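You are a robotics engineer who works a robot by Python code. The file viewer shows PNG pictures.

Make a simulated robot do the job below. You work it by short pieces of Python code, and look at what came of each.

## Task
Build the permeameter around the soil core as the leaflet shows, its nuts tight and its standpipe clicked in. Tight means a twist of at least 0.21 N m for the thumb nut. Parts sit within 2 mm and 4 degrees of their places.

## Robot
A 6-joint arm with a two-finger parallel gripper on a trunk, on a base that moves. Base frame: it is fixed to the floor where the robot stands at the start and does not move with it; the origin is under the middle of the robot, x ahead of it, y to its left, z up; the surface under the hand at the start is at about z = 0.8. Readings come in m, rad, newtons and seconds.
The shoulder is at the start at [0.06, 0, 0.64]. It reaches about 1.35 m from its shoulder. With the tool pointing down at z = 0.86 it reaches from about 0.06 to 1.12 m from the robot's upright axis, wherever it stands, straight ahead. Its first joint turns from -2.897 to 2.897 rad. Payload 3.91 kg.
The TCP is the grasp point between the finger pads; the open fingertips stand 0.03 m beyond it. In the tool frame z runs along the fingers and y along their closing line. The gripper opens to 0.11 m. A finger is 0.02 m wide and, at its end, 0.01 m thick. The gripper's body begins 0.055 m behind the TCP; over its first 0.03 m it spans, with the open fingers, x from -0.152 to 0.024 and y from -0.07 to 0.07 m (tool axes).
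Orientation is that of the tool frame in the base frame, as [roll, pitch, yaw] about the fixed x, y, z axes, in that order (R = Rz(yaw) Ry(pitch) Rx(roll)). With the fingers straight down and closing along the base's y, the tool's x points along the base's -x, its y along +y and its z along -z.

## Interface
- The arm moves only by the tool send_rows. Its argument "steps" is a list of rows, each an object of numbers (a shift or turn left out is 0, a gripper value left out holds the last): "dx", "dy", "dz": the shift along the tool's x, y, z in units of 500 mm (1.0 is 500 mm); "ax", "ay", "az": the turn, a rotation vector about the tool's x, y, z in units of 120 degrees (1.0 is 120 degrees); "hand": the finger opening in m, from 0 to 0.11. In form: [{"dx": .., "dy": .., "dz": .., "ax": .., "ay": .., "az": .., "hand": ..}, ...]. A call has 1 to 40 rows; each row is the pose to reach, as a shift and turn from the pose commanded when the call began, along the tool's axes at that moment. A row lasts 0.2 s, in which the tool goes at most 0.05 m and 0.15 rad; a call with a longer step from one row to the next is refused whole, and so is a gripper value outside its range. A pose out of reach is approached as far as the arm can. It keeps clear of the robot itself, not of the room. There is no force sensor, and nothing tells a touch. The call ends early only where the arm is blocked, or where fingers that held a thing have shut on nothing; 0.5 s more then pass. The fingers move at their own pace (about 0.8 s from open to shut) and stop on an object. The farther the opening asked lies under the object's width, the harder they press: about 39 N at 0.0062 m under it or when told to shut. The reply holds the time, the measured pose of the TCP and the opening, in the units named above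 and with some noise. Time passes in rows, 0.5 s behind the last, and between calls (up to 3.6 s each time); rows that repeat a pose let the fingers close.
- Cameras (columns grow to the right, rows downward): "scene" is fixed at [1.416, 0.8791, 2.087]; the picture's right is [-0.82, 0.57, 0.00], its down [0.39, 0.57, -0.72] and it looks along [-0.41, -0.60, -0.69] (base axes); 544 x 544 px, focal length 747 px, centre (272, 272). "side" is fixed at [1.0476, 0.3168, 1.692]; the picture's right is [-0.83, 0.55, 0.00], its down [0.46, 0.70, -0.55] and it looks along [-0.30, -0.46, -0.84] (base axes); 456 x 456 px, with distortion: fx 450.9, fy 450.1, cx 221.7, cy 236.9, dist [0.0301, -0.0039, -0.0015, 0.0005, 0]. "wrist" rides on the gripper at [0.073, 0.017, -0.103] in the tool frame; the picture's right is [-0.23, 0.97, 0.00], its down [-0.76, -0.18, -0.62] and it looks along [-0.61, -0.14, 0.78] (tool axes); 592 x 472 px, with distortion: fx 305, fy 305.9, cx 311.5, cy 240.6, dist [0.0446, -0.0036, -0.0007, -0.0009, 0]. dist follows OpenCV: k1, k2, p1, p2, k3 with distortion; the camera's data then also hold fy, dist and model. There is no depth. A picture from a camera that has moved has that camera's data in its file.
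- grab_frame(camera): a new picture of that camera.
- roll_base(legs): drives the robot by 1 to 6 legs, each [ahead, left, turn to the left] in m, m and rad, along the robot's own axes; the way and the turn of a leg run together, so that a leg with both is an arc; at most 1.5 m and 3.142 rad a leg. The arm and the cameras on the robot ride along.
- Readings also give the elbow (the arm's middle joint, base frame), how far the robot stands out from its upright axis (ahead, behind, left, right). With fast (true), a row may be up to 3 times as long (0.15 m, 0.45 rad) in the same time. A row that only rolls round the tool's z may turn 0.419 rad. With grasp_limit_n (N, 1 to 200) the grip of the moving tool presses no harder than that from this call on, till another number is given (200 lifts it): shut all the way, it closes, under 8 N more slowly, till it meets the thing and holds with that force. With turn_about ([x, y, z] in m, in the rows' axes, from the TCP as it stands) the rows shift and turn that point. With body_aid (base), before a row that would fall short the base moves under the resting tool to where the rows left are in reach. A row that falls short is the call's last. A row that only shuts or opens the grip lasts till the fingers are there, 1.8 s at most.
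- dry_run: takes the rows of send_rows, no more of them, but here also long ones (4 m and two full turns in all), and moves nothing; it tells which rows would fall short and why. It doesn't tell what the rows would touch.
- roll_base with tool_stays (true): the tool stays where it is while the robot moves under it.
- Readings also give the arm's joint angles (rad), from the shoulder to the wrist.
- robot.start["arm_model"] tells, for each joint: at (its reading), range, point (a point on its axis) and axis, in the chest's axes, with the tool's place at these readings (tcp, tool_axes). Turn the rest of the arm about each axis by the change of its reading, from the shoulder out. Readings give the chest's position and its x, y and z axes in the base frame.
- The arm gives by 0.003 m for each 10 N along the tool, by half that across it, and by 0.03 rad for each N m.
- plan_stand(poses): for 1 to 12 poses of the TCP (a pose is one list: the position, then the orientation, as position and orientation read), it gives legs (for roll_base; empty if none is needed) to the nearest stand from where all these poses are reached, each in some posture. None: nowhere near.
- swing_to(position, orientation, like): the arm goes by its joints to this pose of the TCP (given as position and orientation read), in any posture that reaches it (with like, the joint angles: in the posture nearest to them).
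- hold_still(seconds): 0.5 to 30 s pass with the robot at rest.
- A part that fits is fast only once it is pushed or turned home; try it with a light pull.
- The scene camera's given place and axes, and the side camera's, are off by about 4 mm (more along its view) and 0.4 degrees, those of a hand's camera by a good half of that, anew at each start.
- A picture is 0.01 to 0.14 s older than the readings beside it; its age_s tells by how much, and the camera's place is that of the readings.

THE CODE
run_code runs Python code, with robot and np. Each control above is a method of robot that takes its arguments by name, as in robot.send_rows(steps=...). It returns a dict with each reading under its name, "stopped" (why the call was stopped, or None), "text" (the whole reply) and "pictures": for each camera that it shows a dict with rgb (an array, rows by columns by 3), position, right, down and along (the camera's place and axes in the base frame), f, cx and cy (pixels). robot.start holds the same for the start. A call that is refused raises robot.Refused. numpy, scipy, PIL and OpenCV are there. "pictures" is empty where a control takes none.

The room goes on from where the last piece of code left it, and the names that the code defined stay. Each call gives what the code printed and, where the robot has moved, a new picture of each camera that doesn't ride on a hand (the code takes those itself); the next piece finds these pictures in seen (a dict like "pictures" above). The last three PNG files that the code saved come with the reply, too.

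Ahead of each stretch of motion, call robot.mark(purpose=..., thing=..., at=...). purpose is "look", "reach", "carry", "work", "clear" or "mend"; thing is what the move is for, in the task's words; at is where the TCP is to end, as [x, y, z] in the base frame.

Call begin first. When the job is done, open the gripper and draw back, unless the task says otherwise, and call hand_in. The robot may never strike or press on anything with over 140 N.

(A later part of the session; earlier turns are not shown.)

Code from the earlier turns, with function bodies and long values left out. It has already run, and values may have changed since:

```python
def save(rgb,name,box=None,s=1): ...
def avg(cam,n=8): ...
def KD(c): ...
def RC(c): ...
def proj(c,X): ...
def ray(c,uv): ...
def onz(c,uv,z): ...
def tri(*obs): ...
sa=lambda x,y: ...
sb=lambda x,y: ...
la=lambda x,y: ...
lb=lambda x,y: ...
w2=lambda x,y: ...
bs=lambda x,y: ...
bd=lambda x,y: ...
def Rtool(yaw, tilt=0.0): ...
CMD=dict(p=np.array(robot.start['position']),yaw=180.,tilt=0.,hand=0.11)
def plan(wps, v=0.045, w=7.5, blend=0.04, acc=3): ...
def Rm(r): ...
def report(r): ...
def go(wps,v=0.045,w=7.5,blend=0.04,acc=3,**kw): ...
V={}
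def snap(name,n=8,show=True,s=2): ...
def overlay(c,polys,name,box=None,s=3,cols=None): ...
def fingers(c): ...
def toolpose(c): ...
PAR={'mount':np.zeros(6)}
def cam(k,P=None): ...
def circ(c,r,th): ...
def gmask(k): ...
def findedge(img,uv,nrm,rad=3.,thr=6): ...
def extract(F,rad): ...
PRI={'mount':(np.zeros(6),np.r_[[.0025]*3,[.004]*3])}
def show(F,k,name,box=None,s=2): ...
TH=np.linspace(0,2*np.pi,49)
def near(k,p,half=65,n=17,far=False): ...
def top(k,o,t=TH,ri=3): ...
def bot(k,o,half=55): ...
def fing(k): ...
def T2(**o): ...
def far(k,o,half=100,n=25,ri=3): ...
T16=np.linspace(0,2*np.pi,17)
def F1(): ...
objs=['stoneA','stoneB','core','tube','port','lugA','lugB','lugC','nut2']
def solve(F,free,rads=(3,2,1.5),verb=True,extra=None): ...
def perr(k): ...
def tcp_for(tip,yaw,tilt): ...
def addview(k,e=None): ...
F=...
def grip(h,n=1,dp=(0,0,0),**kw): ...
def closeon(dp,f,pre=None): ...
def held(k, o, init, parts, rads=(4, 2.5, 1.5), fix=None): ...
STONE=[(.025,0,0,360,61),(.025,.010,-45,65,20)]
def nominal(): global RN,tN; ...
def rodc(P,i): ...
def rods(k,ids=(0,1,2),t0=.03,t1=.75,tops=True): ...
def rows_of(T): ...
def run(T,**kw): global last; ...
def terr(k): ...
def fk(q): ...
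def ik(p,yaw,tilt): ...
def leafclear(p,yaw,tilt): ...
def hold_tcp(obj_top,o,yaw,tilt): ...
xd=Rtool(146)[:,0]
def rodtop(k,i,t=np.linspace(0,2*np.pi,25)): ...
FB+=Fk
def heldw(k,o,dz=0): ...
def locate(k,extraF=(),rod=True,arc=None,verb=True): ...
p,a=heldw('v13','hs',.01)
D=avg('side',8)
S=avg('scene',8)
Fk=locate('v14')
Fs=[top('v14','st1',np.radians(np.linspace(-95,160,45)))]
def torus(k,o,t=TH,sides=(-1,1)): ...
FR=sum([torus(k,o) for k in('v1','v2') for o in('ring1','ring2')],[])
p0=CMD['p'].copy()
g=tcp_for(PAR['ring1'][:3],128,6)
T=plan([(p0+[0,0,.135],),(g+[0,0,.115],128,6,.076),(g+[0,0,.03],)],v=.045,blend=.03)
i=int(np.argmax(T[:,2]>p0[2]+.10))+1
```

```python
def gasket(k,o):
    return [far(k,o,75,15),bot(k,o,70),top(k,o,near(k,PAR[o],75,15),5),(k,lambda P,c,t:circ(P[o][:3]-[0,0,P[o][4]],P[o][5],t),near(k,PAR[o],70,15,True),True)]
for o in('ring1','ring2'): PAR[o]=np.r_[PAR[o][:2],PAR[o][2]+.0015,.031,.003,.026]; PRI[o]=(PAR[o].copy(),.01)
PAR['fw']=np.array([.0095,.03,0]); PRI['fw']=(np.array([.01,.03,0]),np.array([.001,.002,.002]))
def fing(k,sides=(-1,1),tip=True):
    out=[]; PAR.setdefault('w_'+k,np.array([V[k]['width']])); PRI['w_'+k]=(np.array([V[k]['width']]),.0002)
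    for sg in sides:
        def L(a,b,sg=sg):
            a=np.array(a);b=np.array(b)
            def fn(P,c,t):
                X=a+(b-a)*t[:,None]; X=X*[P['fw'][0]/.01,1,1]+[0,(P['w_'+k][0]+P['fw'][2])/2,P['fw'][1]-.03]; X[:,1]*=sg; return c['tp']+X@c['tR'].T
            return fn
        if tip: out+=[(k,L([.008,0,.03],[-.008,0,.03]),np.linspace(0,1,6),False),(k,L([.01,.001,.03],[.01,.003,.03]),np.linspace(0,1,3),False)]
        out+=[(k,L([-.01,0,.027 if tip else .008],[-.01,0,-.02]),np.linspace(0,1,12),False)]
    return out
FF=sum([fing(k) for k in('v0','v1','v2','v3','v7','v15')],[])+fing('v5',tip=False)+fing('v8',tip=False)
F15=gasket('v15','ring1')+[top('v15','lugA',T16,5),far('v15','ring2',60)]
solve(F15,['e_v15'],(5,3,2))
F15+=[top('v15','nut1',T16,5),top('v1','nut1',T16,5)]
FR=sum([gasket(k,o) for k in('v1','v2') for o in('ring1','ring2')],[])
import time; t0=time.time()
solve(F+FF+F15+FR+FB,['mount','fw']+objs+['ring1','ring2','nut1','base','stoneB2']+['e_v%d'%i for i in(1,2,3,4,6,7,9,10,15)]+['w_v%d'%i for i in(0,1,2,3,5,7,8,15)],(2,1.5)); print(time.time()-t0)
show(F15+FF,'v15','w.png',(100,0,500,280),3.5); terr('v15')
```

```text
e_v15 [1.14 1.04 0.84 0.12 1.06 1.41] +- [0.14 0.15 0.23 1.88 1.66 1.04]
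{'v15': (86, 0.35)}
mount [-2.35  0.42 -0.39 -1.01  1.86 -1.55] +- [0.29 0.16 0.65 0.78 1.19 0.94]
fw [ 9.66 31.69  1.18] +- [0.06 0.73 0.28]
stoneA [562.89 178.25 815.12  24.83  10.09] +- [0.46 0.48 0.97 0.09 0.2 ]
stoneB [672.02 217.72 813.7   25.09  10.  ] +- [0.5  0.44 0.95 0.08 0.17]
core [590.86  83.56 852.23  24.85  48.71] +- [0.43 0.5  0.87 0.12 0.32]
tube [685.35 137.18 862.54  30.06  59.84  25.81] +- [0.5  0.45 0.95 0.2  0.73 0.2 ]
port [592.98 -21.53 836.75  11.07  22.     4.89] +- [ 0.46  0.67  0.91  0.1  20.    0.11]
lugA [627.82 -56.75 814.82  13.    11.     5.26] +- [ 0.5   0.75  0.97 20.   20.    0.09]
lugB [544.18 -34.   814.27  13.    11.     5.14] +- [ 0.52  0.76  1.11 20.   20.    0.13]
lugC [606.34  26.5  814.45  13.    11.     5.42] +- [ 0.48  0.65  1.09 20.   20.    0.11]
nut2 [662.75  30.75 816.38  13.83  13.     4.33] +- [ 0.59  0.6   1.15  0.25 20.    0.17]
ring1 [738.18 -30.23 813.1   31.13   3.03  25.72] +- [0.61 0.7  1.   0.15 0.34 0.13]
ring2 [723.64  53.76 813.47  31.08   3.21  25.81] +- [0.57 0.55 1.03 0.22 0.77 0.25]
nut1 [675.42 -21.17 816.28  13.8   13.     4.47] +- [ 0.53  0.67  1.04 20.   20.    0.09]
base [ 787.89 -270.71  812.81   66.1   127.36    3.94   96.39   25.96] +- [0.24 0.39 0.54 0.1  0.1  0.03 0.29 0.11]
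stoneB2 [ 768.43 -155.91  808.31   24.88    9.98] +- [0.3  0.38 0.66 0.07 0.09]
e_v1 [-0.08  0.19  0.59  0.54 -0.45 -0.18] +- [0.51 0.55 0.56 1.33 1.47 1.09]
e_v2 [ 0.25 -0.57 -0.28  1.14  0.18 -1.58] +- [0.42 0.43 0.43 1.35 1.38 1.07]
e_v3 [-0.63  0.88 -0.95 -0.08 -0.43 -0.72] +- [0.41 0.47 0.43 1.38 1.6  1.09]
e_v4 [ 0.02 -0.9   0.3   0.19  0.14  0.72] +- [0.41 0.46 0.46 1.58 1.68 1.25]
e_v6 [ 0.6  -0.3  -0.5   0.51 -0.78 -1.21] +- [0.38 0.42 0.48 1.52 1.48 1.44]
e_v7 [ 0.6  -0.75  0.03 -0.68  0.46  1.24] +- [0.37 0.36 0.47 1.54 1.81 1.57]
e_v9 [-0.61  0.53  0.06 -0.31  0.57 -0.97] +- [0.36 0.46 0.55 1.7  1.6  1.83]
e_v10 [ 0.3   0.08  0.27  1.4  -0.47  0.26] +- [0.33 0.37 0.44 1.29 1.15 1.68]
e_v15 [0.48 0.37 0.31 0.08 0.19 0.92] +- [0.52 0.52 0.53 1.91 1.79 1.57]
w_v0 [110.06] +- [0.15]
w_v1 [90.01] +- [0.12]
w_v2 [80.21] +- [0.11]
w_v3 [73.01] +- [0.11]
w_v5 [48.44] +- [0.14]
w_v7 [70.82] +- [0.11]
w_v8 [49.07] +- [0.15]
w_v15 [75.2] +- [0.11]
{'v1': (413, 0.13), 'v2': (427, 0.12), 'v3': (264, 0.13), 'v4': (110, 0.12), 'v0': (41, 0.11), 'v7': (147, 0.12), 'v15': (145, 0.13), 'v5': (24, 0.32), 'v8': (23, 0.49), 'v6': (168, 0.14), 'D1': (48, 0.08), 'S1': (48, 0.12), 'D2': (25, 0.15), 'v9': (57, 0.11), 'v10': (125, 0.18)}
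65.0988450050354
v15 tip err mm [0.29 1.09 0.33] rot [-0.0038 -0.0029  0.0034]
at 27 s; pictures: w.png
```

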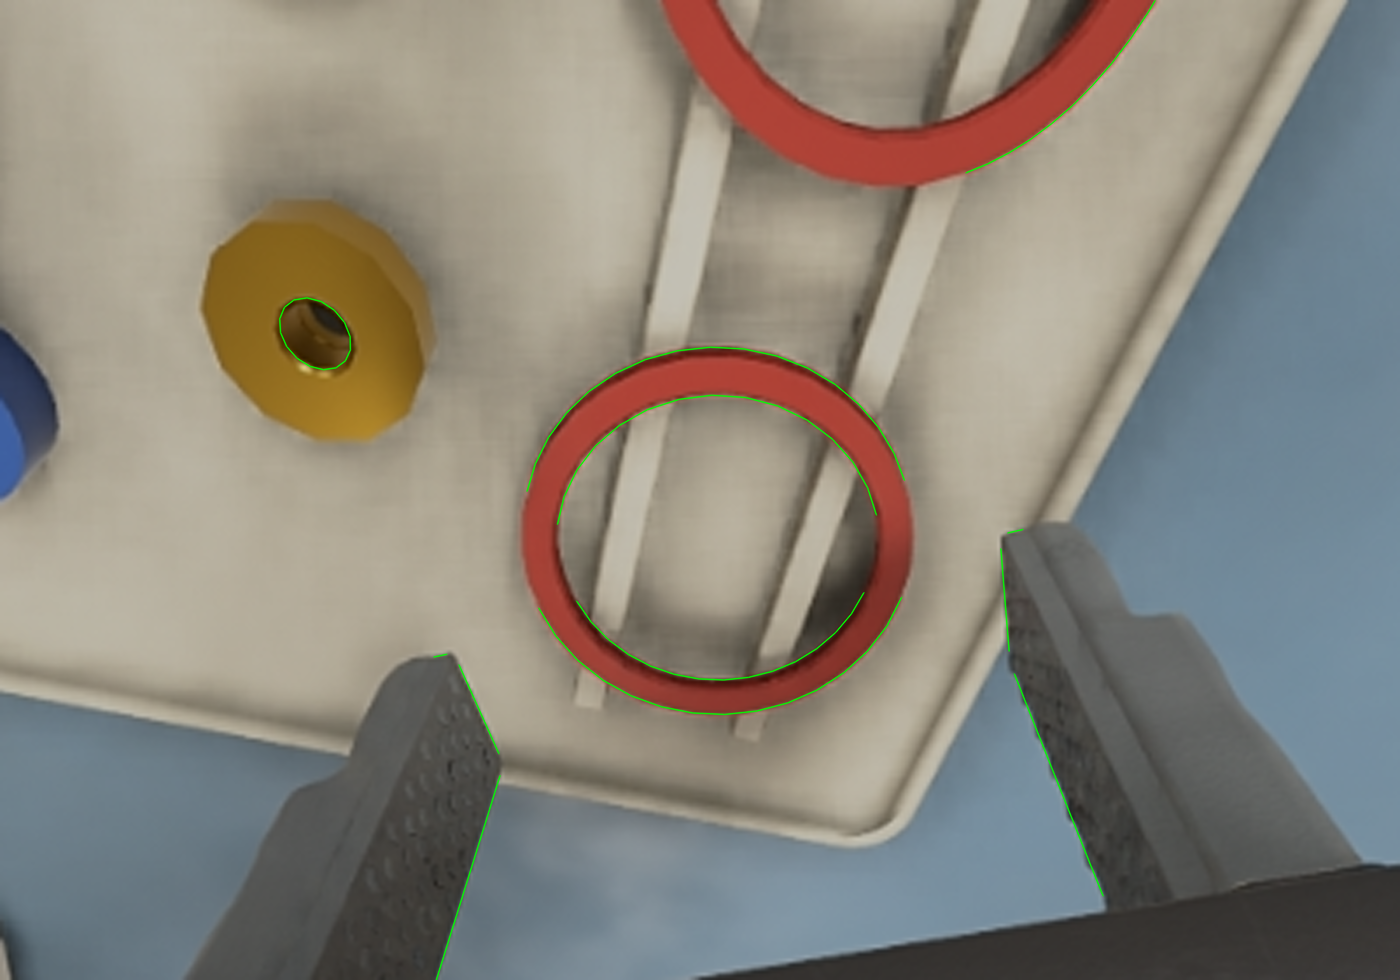

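```python
TIP=.0322
def tcp_for(tip,yaw,tilt): return np.array(tip,float)-TIP*Rtool(yaw,tilt)[:,2]
c=cam('v15'); rim=onz(c,[(100+965/3.5,590/3.5),(100+870/3.5,800/3.5)],.806); R=Rtool(128)
print('rim in tool',(rim-PAR['ring1'][:3])@R,'nut',(PAR['nut1'][:3]-PAR['ring1'][:3])@R)
e=terr('v15')
g=tcp_for(PAR['ring1'][:3]-[0,0,.0065],128,6)-e-.0005*R[:,0]
go([(g,None,None,.072)],v=.015,acc=2)
snap('v16',show=False); addview('v16'); Fk=gasket('v16','ring1'); solve(Fk,['e_v16'],(5,3,2,1.5)); terr('v16')
def intool(k,p): c=cam(k); return c['tR'].T@(np.array(p[:3])-c['tp'])
print(intool('v16',PAR['ring1']))
show(Fk,'v16','w.png',(100,0,500,280),3)
```

```text
rim in tool [[-0.0202  0.0393  0.0071]
 [-0.0648  0.0166  0.0071]] nut [ 0.0458 -0.0439 -0.0032]
v15 tip err mm [0.29 1.09 0.33] rot [-0.0038 -0.0029  0.0034]
t 28.2 pos [0.7368, -0.0284, 0.8382] err mm [ 0.7  0.7 -0.1] rot err [-0.0051 -0.002  -0.0062] w 0.0725 q [0.016, 0.157, 0.0, 1.819, -0.096, 1.098, 0.937] stopped None
e_v16 [ 0.4   0.44 -0.95  0.66  0.26  0.01] +- [0.09 0.11 0.19 1.89 1.86 2.  ]
{'v16': (61, 0.11)}
v16 tip err mm [ 0.45 -0.5  -1.05] rot [-0.0039 -0.0018 -0.0057]
[0.001  0.0008 0.0242]
at 28 s; pictures: scene, side, w.png
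```

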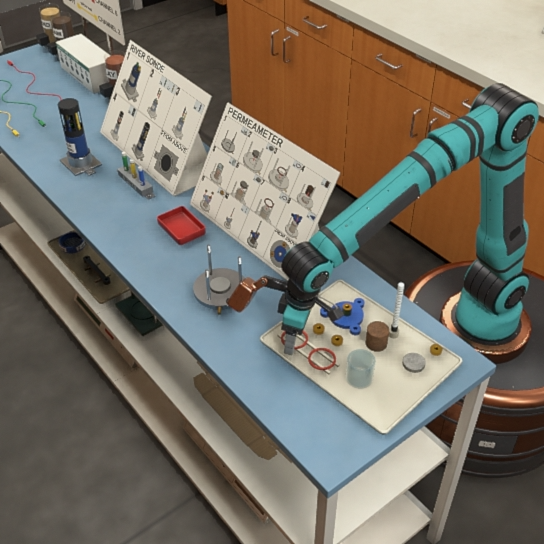

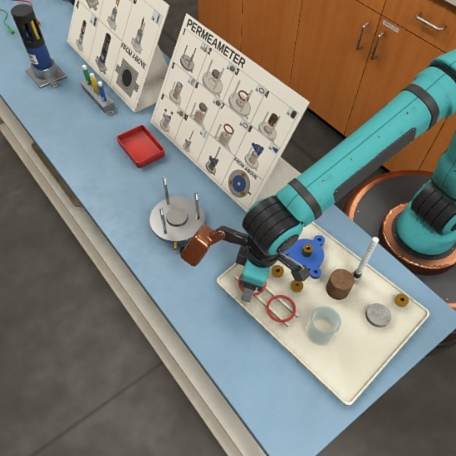

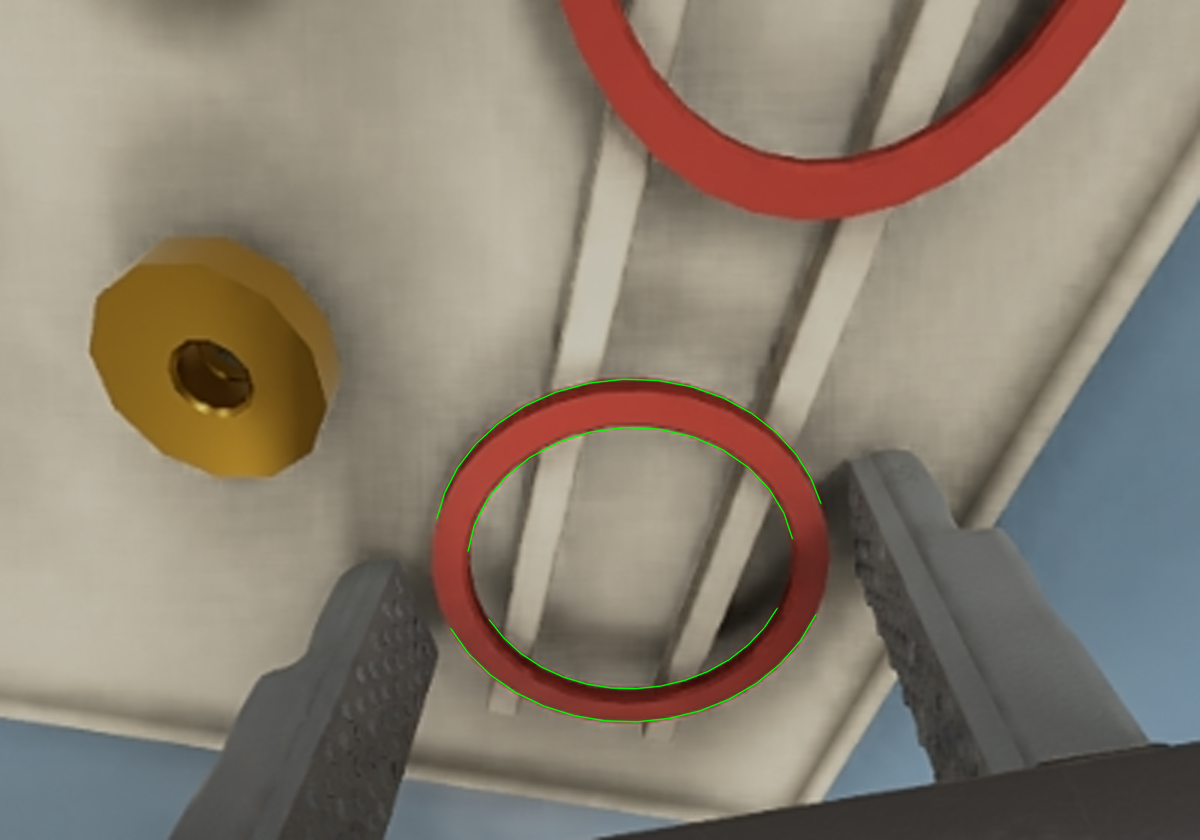

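```python
closeon([0.0003,0.0003,.0012],8)
RING=[(.031,0,110,270,17),(.031,.003,-55,75,15),(.0258,0,-60,80,15),(.0258,.003,125,255,15)]
snap('v17',show=False); Fh=held('v17','hr',[0.001,0,.0252,.105,0],RING)
robot.mark(purpose='carry',thing='lower O-ring',at=[0.785,-0.269,0.847])
go([(CMD['p']+[0,0,.03],),(CMD['p']+[.012,-.04,.05],132)],v=.025,blend=.015,acc=2)
snap('v18',show=False); Fh=held('v18','hr',PAR['hr'],RING)
show(Fh,'v18','w.png',(0,0,592,330),2.5)
```

```text
t 29.5 pos [0.7363, -0.0278, 0.8399] err mm [-0.1  1.   0.4] rot err [ 0.0042 -0.0025  0.0005] w 0.061 q [0.017, 0.157, 0.0, 1.815, -0.089, 1.1, 0.929] stopped None
hr [  1.26   0.02  23.78 101.78 -12.99] +- [0.2  0.1  0.46 7.8  6.23]
{'v17': (56, 0.23)}
t 30.8 pos [0.7497, -0.0665, 0.8898] err mm [1.3 2.3 0.3] rot err [ 0.0007 -0.0042 -0.0035] w 0.0612 q [0.077, 0.152, 0.0, 1.728, -0.077, 1.18, 0.792] stopped None
hr [  1.14  -0.03  24.01  98.64 -18.35] +- [0.18 0.09 0.41 6.87 5.69]
{'v18': (57, 0.18)}
at 31 s; pictures: scene, side, w.png
```

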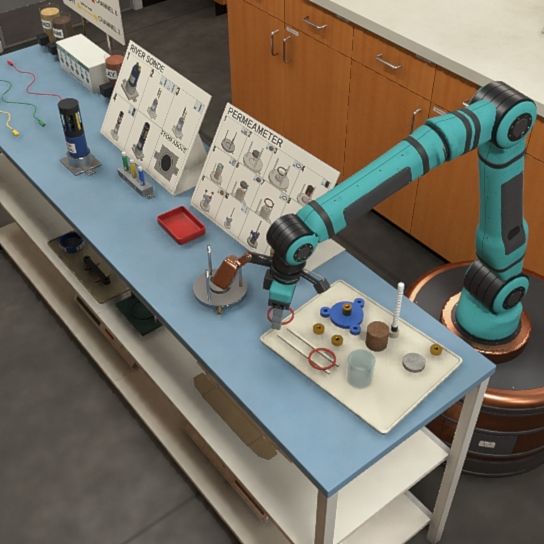

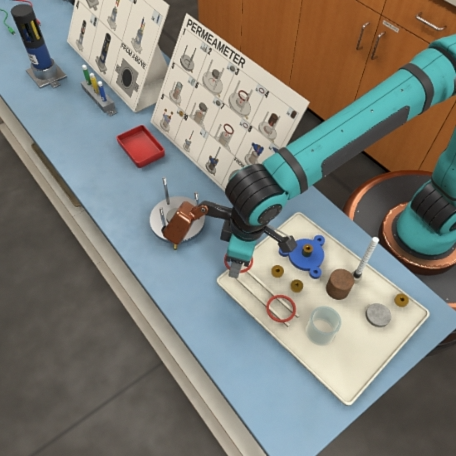

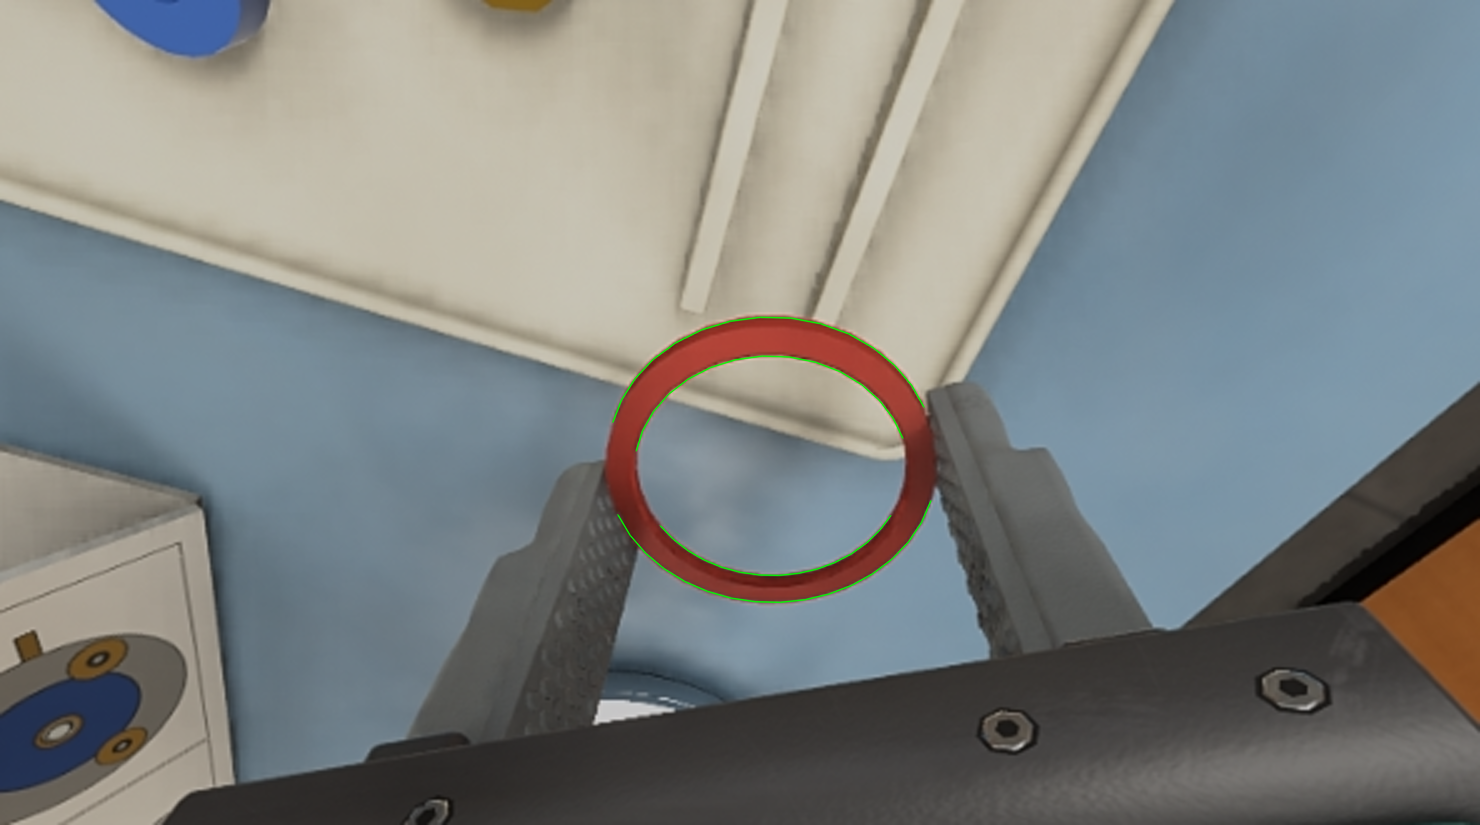

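```python
Bc=PAR['base'][:3].copy(); Fk=locate('v14',verb=False); solve(Fs,['st1']); print((PAR['st1'][:3]-Bc)*1e3)
EB=np.array([.0004,.0006,-.0003])
h=hold_tcp(PAR['st1'][:3]+[0,0,.012],'hr',146,6)-EB
go([([.768,-.17,.965],141),([h[0],h[1],.975],146),(h,)],v=.035,blend=.03)
snap('v19',show=False); Fk=locate('v19'); Fh=held('v19','hr',PAR['hr'],RING)
p,a=heldw('v19','hr',.003); print('ring bottom - stone top',((p-PAR['st1'][:3])*1e3).round(2),a)
show(Fh+Fk+[top('v19','st1')],'v19','w.png',(130,0,520,330),3.5)
```

```text
v14 tip err mm [1.75 1.01 3.57] rot [-0.0025 -0.0041 -0.0013]
st1 [ 788.44 -270.6   820.69   25.     10.  ] +- [0.22 0.17 0.37 0.05 0.1 ]
{'v14': (45, 0.1)}
[0.5552 0.1051 7.884 ]
t 33.7 pos [0.7861, -0.2697, 0.8572] err mm [-0.8  0.7  0.2] rot err [-0.0006  0.0001 -0.0012] w 0.0612 q [0.349, 0.293, 0.0, 1.597, -0.03, 1.145, 0.258] stopped None
e_v19 [-0.29  0.2   0.38 -1.61  1.09 -1.92] +- [0.07 0.08 0.12 1.5  1.26 1.56]
{'v19': (86, 0.17)}
v19 tip err mm [ 0.2  -0.17  0.25] rot [-0.0018 -0.0003 -0.0021]
hr [  1.07   0.26  24.01 101.51  -4.79] +- [0.28 0.12 0.6  9.42 6.51]
{'v19': (50, 0.21)}
ring bottom - stone top [ 0.04 -0.55  9.55] [ 0.0056  0.0004 -1.    ]
at 34 s; pictures: scene, side, w.png
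```

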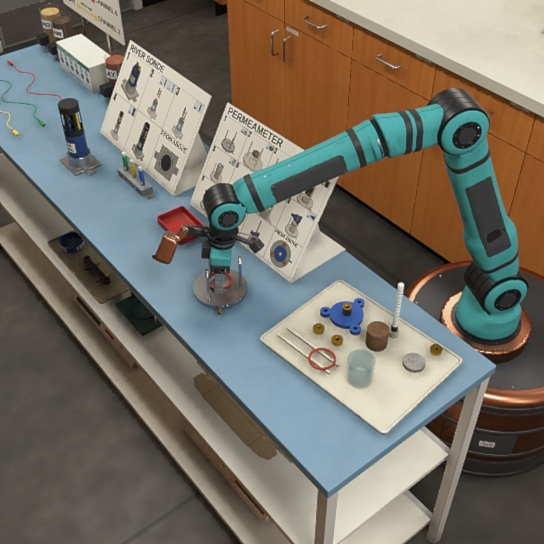

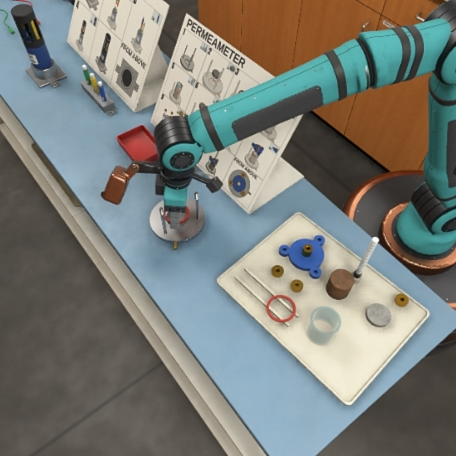

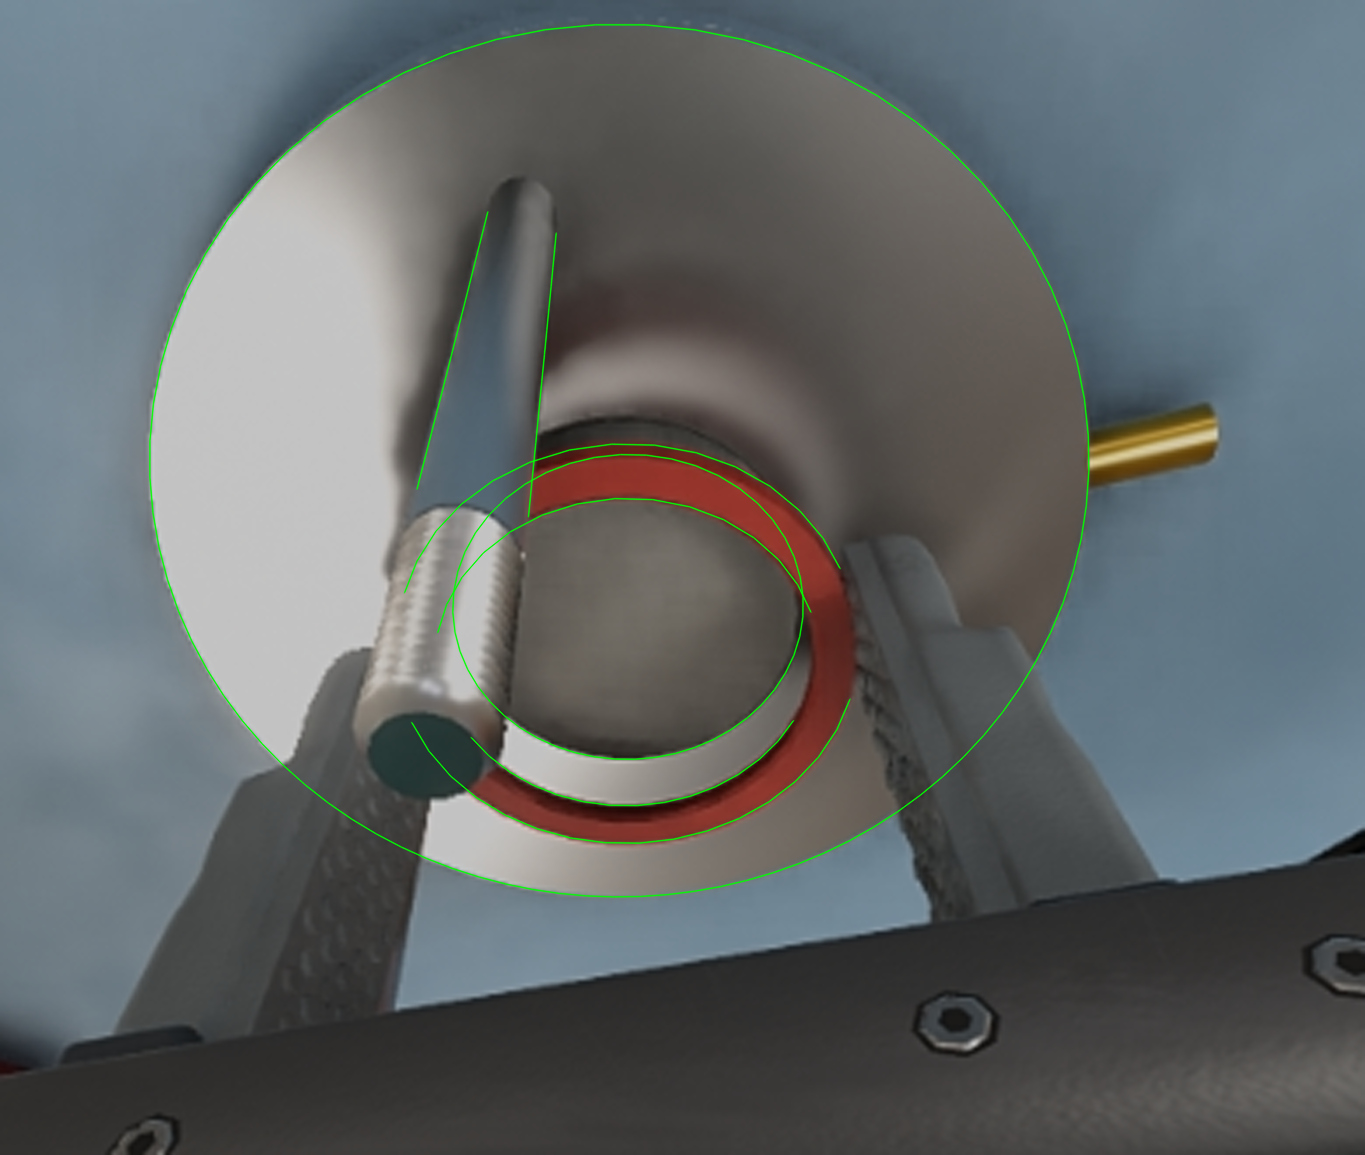

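```python
go([(CMD['p']+[-.0001,.0005,-.0106],)],v=.006,acc=2)
snap('v20',show=False); Fk=locate('v20'); Fh=held('v20','hr',PAR['hr'],RING)
p,a=heldw('v20','hr',.003); print('ring bottom - stone top',((p-PAR['st1'][:3])*1e3).round(2),a)
save(V['v20']['rgb'],'w.png',(200,80,420,280),5)
```

```text
t 34.6 pos [0.7868, -0.2701, 0.8462] err mm [-0.  -0.2 -0.2] rot err [-0.0006  0.0001 -0.0012] w 0.0612 q [0.347, 0.3, 0.0, 1.609, -0.03, 1.127, 0.258] stopped None
e_v20 [ 0.63  1.15 -0.52  0.04  0.03 -1.18] +- [0.06 0.07 0.11 1.53 1.11 1.52]
{'v20': (83, 0.18)}
v20 tip err mm [ 1.11 -0.43  0.07] rot [-0.002   0.0002 -0.0037]
hr [ -0.15  -0.97  26.34 109.46 -20.58] +- [ 0.33  0.13  0.71 11.05  7.74]
{'v20': (49, 0.51)}
ring bottom - stone top [ 1.38 -2.1  -3.41] [ 0.0074  0.0177 -0.9998]
at 35 s; pictures: scene, side, w.png
```

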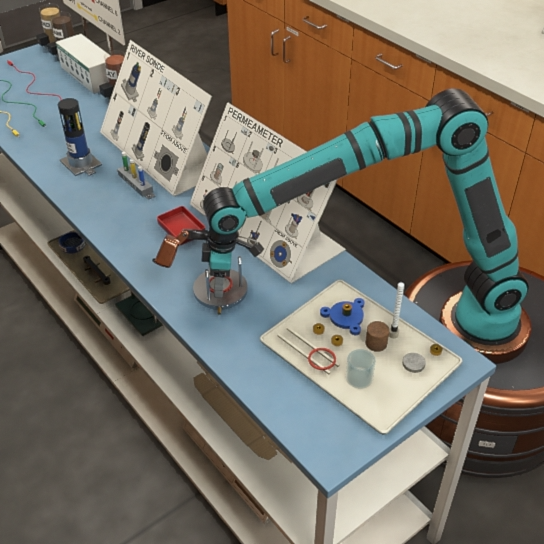

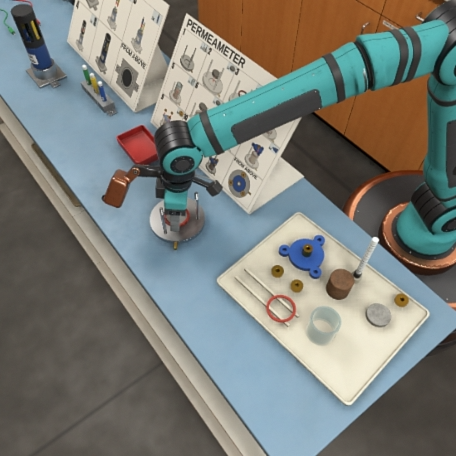

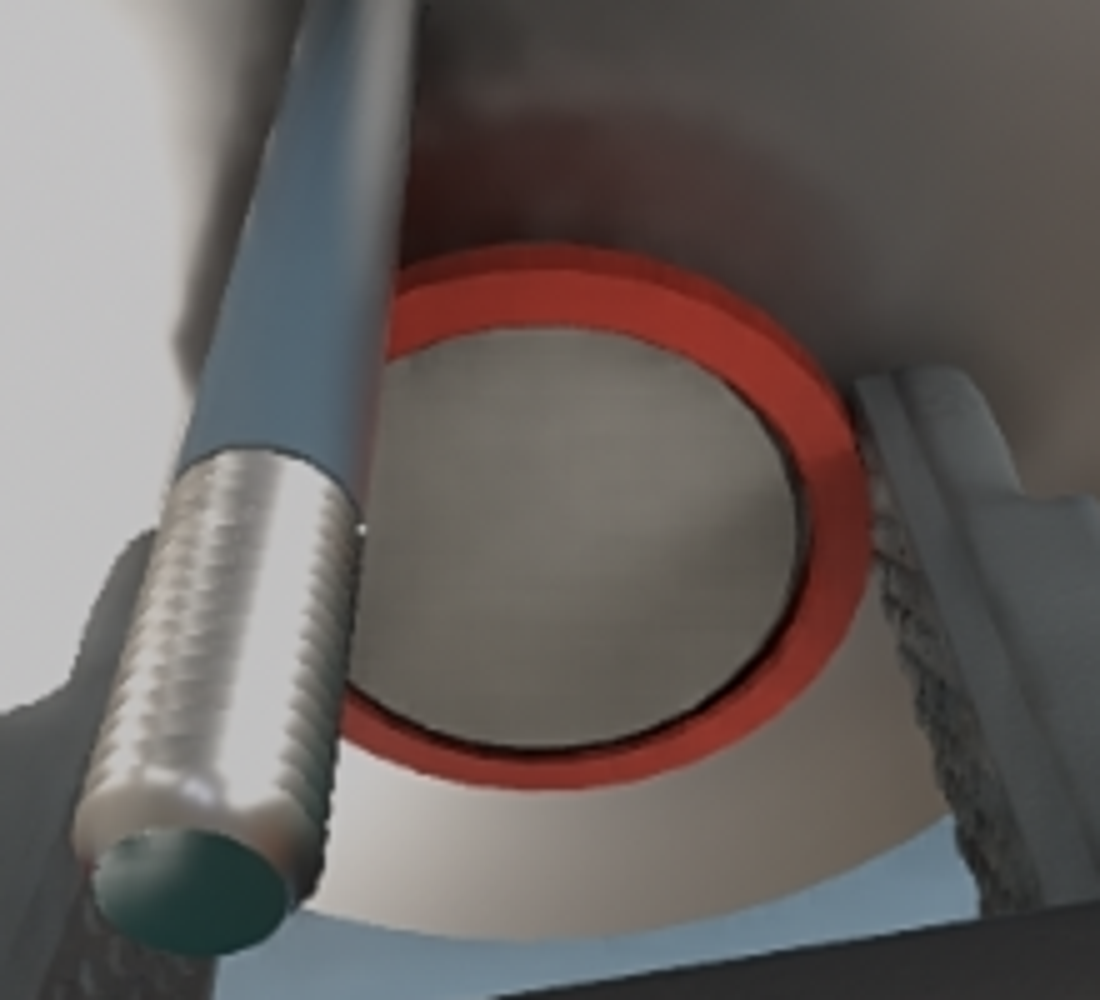

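```python
RO=[(.031,0,100,220,20),(.031,.003,-15,75,15),(.0258,0,-20,60,12)]
for k in('v19','v20'):
    held(k,'hr',[.0011,.0001,.024,.102,0],RO,(2,1.5),[.002,.001,.001,.03,.005]); p,a=heldw(k,'hr',.003); print('ring bottom - stone top',((p-PAR['st1'][:3])*1e3).round(2),a)
if abs(PAR['hr'][3]-.102)<.03:
    robot.mark(purpose='clear',thing='lower O-ring',at=(CMD['p']+[0,0,.12]).tolist())
    grip(.072)
    snap('v21',show=False); save(V['v21']['rgb'],'w.png',(200,80,420,280),5)
```

```text
hr [ 1.08  0.21 23.96 97.23 -1.66] +- [0.36 0.11 0.72 9.65 4.27]
{'v19': (42, 0.15)}
ring bottom - stone top [ 0.01 -0.6   9.61] [ 0.0074 -0.0046 -1.    ]
hr [  0.64   0.18  24.58 163.76  -4.03] +- [0.39 0.12 0.79 9.3  4.35]
{'v20': (42, 0.31)}
ring bottom - stone top [ 1.06 -0.56 -1.74] [-0.0468  0.0345 -0.9983]
at 35 s; pictures: none, as the robot has not moved
```

```python
q=np.r_[CMD['p']+.0011*xd+[0,0,.0002],146,6,0]; q2=q.copy(); q2[5]=.072
run(np.array([q,q,q2]))
snap('v21',show=False); Fk=locate('v21'); save(V['v21']['rgb'],'w.png',(200,80,420,280),5)
```

```text
t 35.5 pos [0.7875, -0.2675, 0.8477] err mm [1.6 1.8 1.1] rot err [ 0.0009  0.0003 -0.0041] w 0.0721 q [0.347, 0.298, 0.0, 1.613, -0.028, 1.127, 0.26] stopped None
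e_v21 [ 0.59  0.44  0.18 -1.01  0.39 -1.94] +- [0.06 0.07 0.11 1.53 1.12 1.55]
{'v21': (84, 0.16)}
v21 tip err mm [ 1.34  0.22 -0.16] rot [ 0.0008  0.0004 -0.0037]
at 36 s; pictures: scene, side, w.png
```

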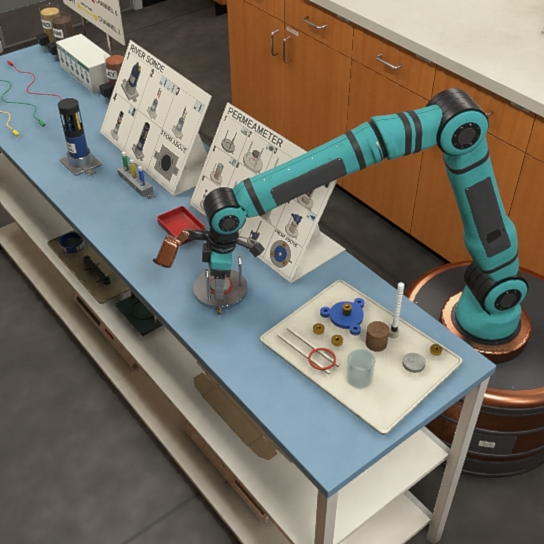

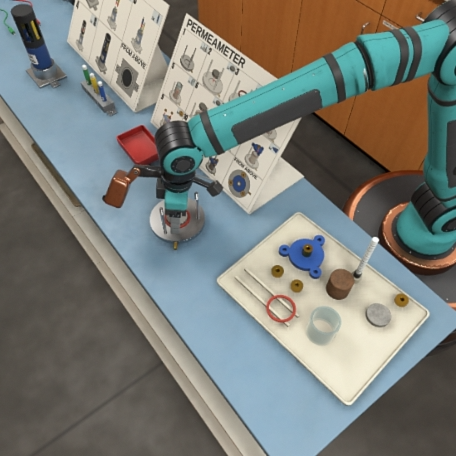

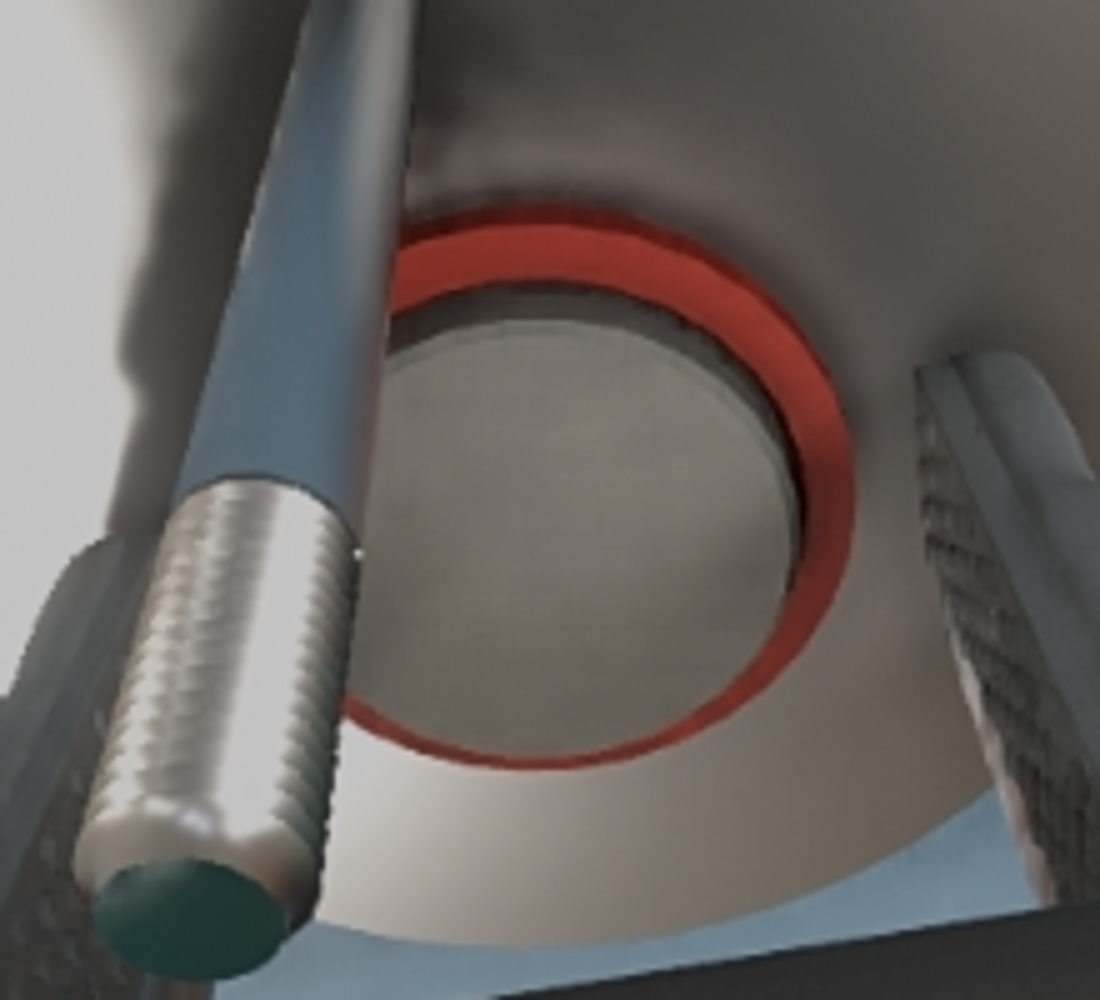

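```python
Fh=held('v21','tmp',[.001,0,.031,.104,0],[(.031,0,60,220,25),(.031,0,-15,50,12),(.0258,0,-20,70,12)],(3,2,1.5),[.003,.003,.003,.05,.05])
p,a=heldw('v21','tmp'); print('ring top - base',((p-Bc)*1e3).round(2),a)
Fh2=held('v21','tmp2',[.001,0,.026,.104,0],[(.025,0,-20,235,45)],(3,2,1.5),[.003,.003,.003,.05,.05])
p,a=heldw('v21','tmp2'); print('stone top - base',((p-Bc)*1e3).round(2),a)
show(Fh+Fh2,'v21','w.png',(200,80,420,280),5)
PAR['pipe']=np.r_[T2(v1=(787,22),v2=(85,283)),.008,.12]; print(PAR['pipe'], tri((cam('v1'),w2(787,22)),(cam('v2'),w2(85,283)),(cam('D1'),sb(993,208))))
```

```text
tmp [ 1.16 -0.57 30.46 98.67  0.56] +- [ 0.49  0.1   1.01 12.34  7.65]
{'v21': (47, 0.11)}
ring top - base [0.73 0.04 3.21] [ 0.0043 -0.003  -1.    ]
tmp2 [  0.83  -0.65  25.7  107.91   9.84] +- [ 0.56  0.09  1.05 13.67  9.26]
{'v21': (40, 0.14)}
stone top - base [0.54 0.06 7.98] [-0.0085 -0.0055 -0.9999]
[0.5405 0.0852 0.963  0.008  0.12  ] (array([0.5406, 0.085 , 0.9627]), [0.6, 1.35, 0.21])
at 36 s; pictures: w.png
```

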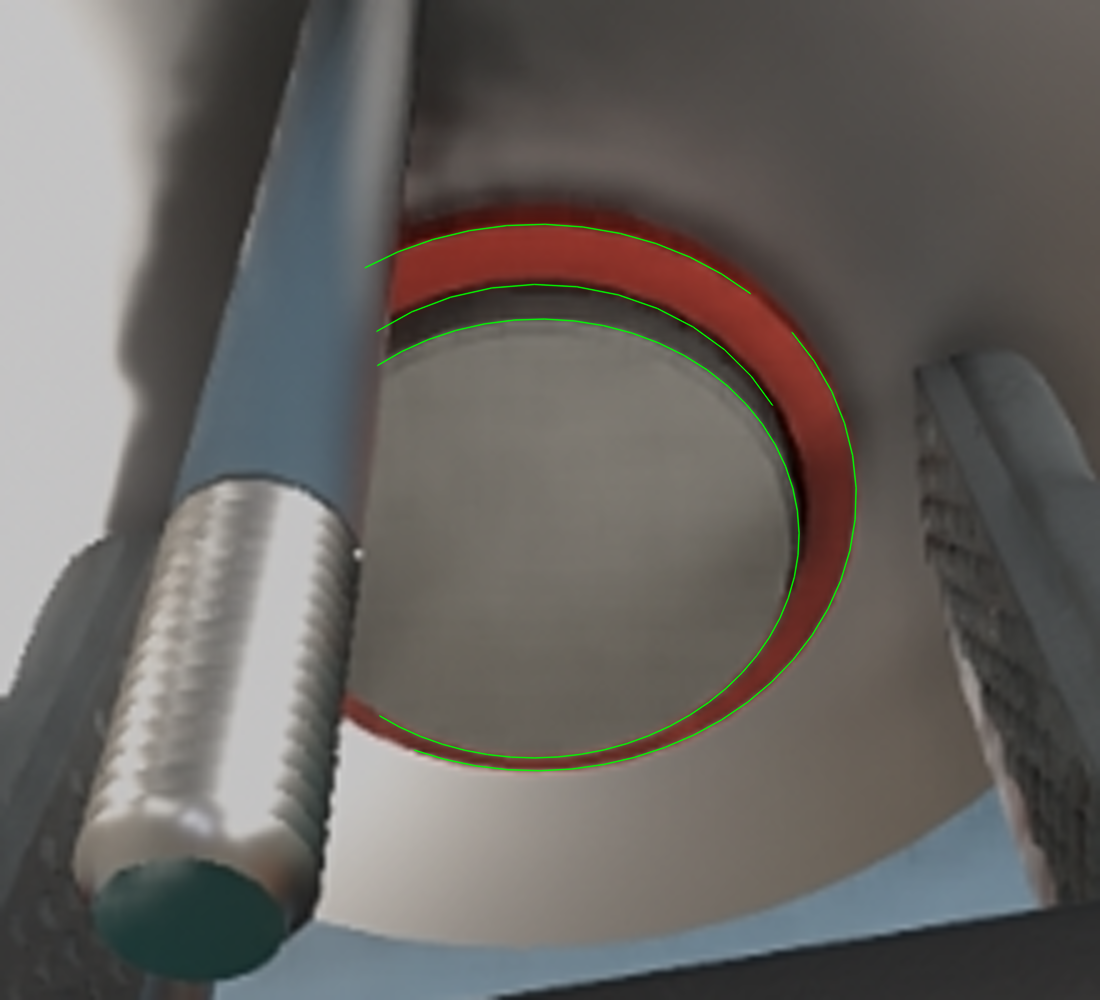

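```python
p0=CMD['p'].copy(); g=tcp_for(PAR['core'][:3]-[0,0,.025],157,0)
robot.mark(purpose='reach',thing='soil core',at=g.tolist())
go([(p0+[0,0,.14],),(g+[.008,-.004,.125],157,0,.074),(g+[0,0,.048],)],v=.045,blend=.035)
snap('v22',show=False); addview('v22')
Fk=[far('v22','core',100),bot('v22','core',60),top('v22','lugC',T16,5),top('v22','port',T16),top('v22','port',T16,5),top('v22','nut2',T16,5)]
solve(Fk,['e_v22'],(5,3,2,1.5)); terr('v22'); print(intool('v22',PAR['core']),intool('v22',PAR['pipe']))
show(Fk+[top('v22','pipe')],'v22','w.png',(0,0,592,400),2.5)
```

```text
t 39.8 pos [0.5911, 0.085, 0.9089] err mm [0.2 1.4 1.5] rot err [-0.0006 -0.003  -0.0032] w 0.0749 q [-0.159, -0.08, 0.0, 1.955, -0.002, 1.262, 0.562] stopped None
e_v22 [-0.3   1.06  0.75 -0.05 -0.17  0.12] +- [0.18 0.16 0.25 1.63 1.68 1.52]
{'v22': (76, 0.18)}
v22 tip err mm [ 0.73 -0.05 -0.29] rot [-0.0003 -0.0035 -0.0013]
[ 0.0008 -0.0003  0.0549] [ 0.0474 -0.0184 -0.0561]
at 40 s; pictures: scene, side, w.png
```

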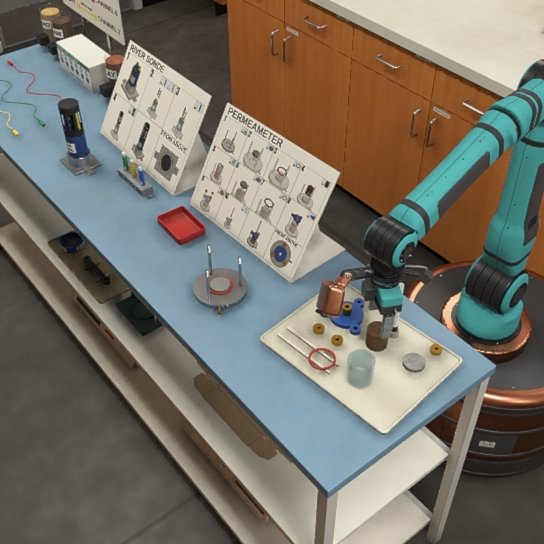

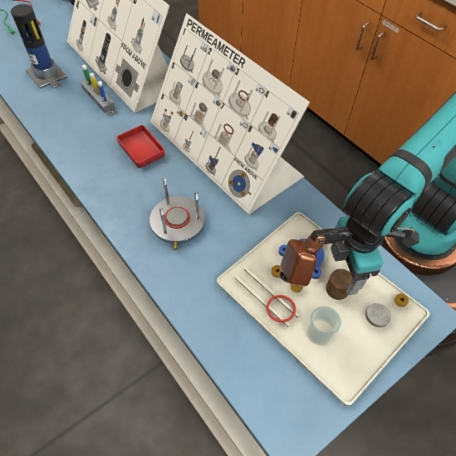

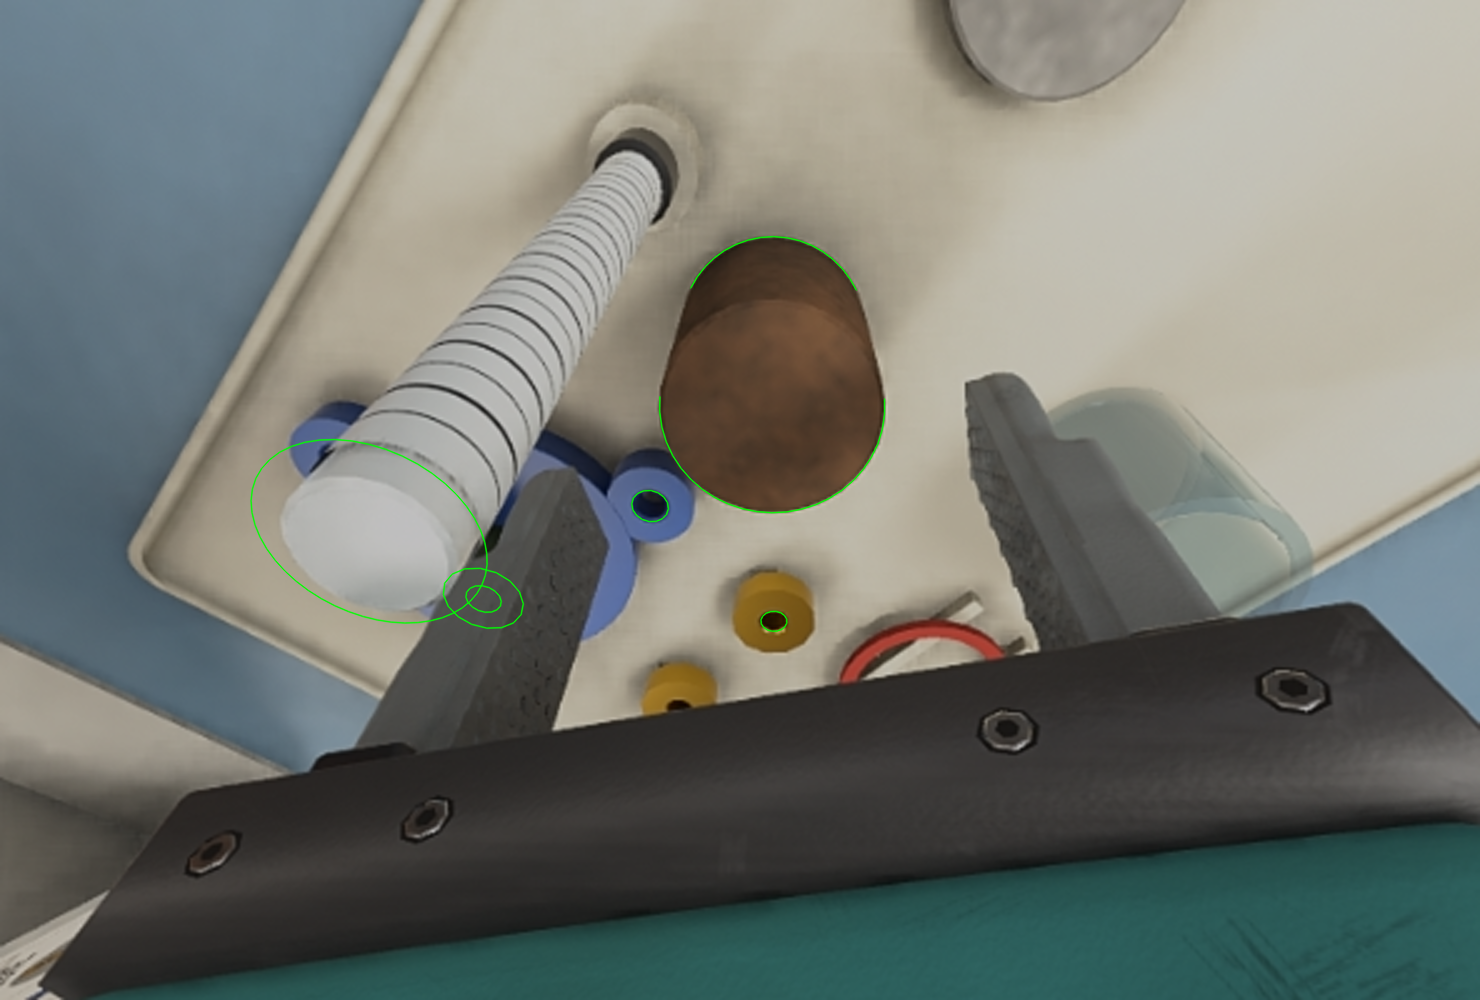

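```python
def descend_grip(g,f,pre,v=.02):
    T=plan([(g,None,None,pre)],v=v); q=T[-1].copy(); q[5]=0
    return run(np.r_[T,[T[-1]],[q]],grasp_limit_n=f)
F22=Fk
descend_grip(CMD['p']+[-.0007,0,-.047],7,.062)
snap('v23',show=False)
CORE=[(.0248,0,0,360,49),(.0248,.0487,-40,65,20)]
Fh=held('v23','hc',[0,0,.008,0,0],CORE)
show(Fh,'v23','w.png',(130,0,520,330),3)
```

```text
t 42.4 pos [0.5906, 0.0837, 0.8598] err mm [ 0.4  0.1 -0.6] rot err [-0.0017  0.0051 -0.0002] w 0.0493 q [-0.159, -0.056, 0.0, 2.021, -0.002, 1.178, 0.562] stopped None
hc [ 0.75 -0.    6.71 -5.17 -2.1 ] +- [0.1  0.11 0.18 1.98 3.73]
{'v23': (51, 0.06)}
at 42 s; pictures: scene, side, w.png
```

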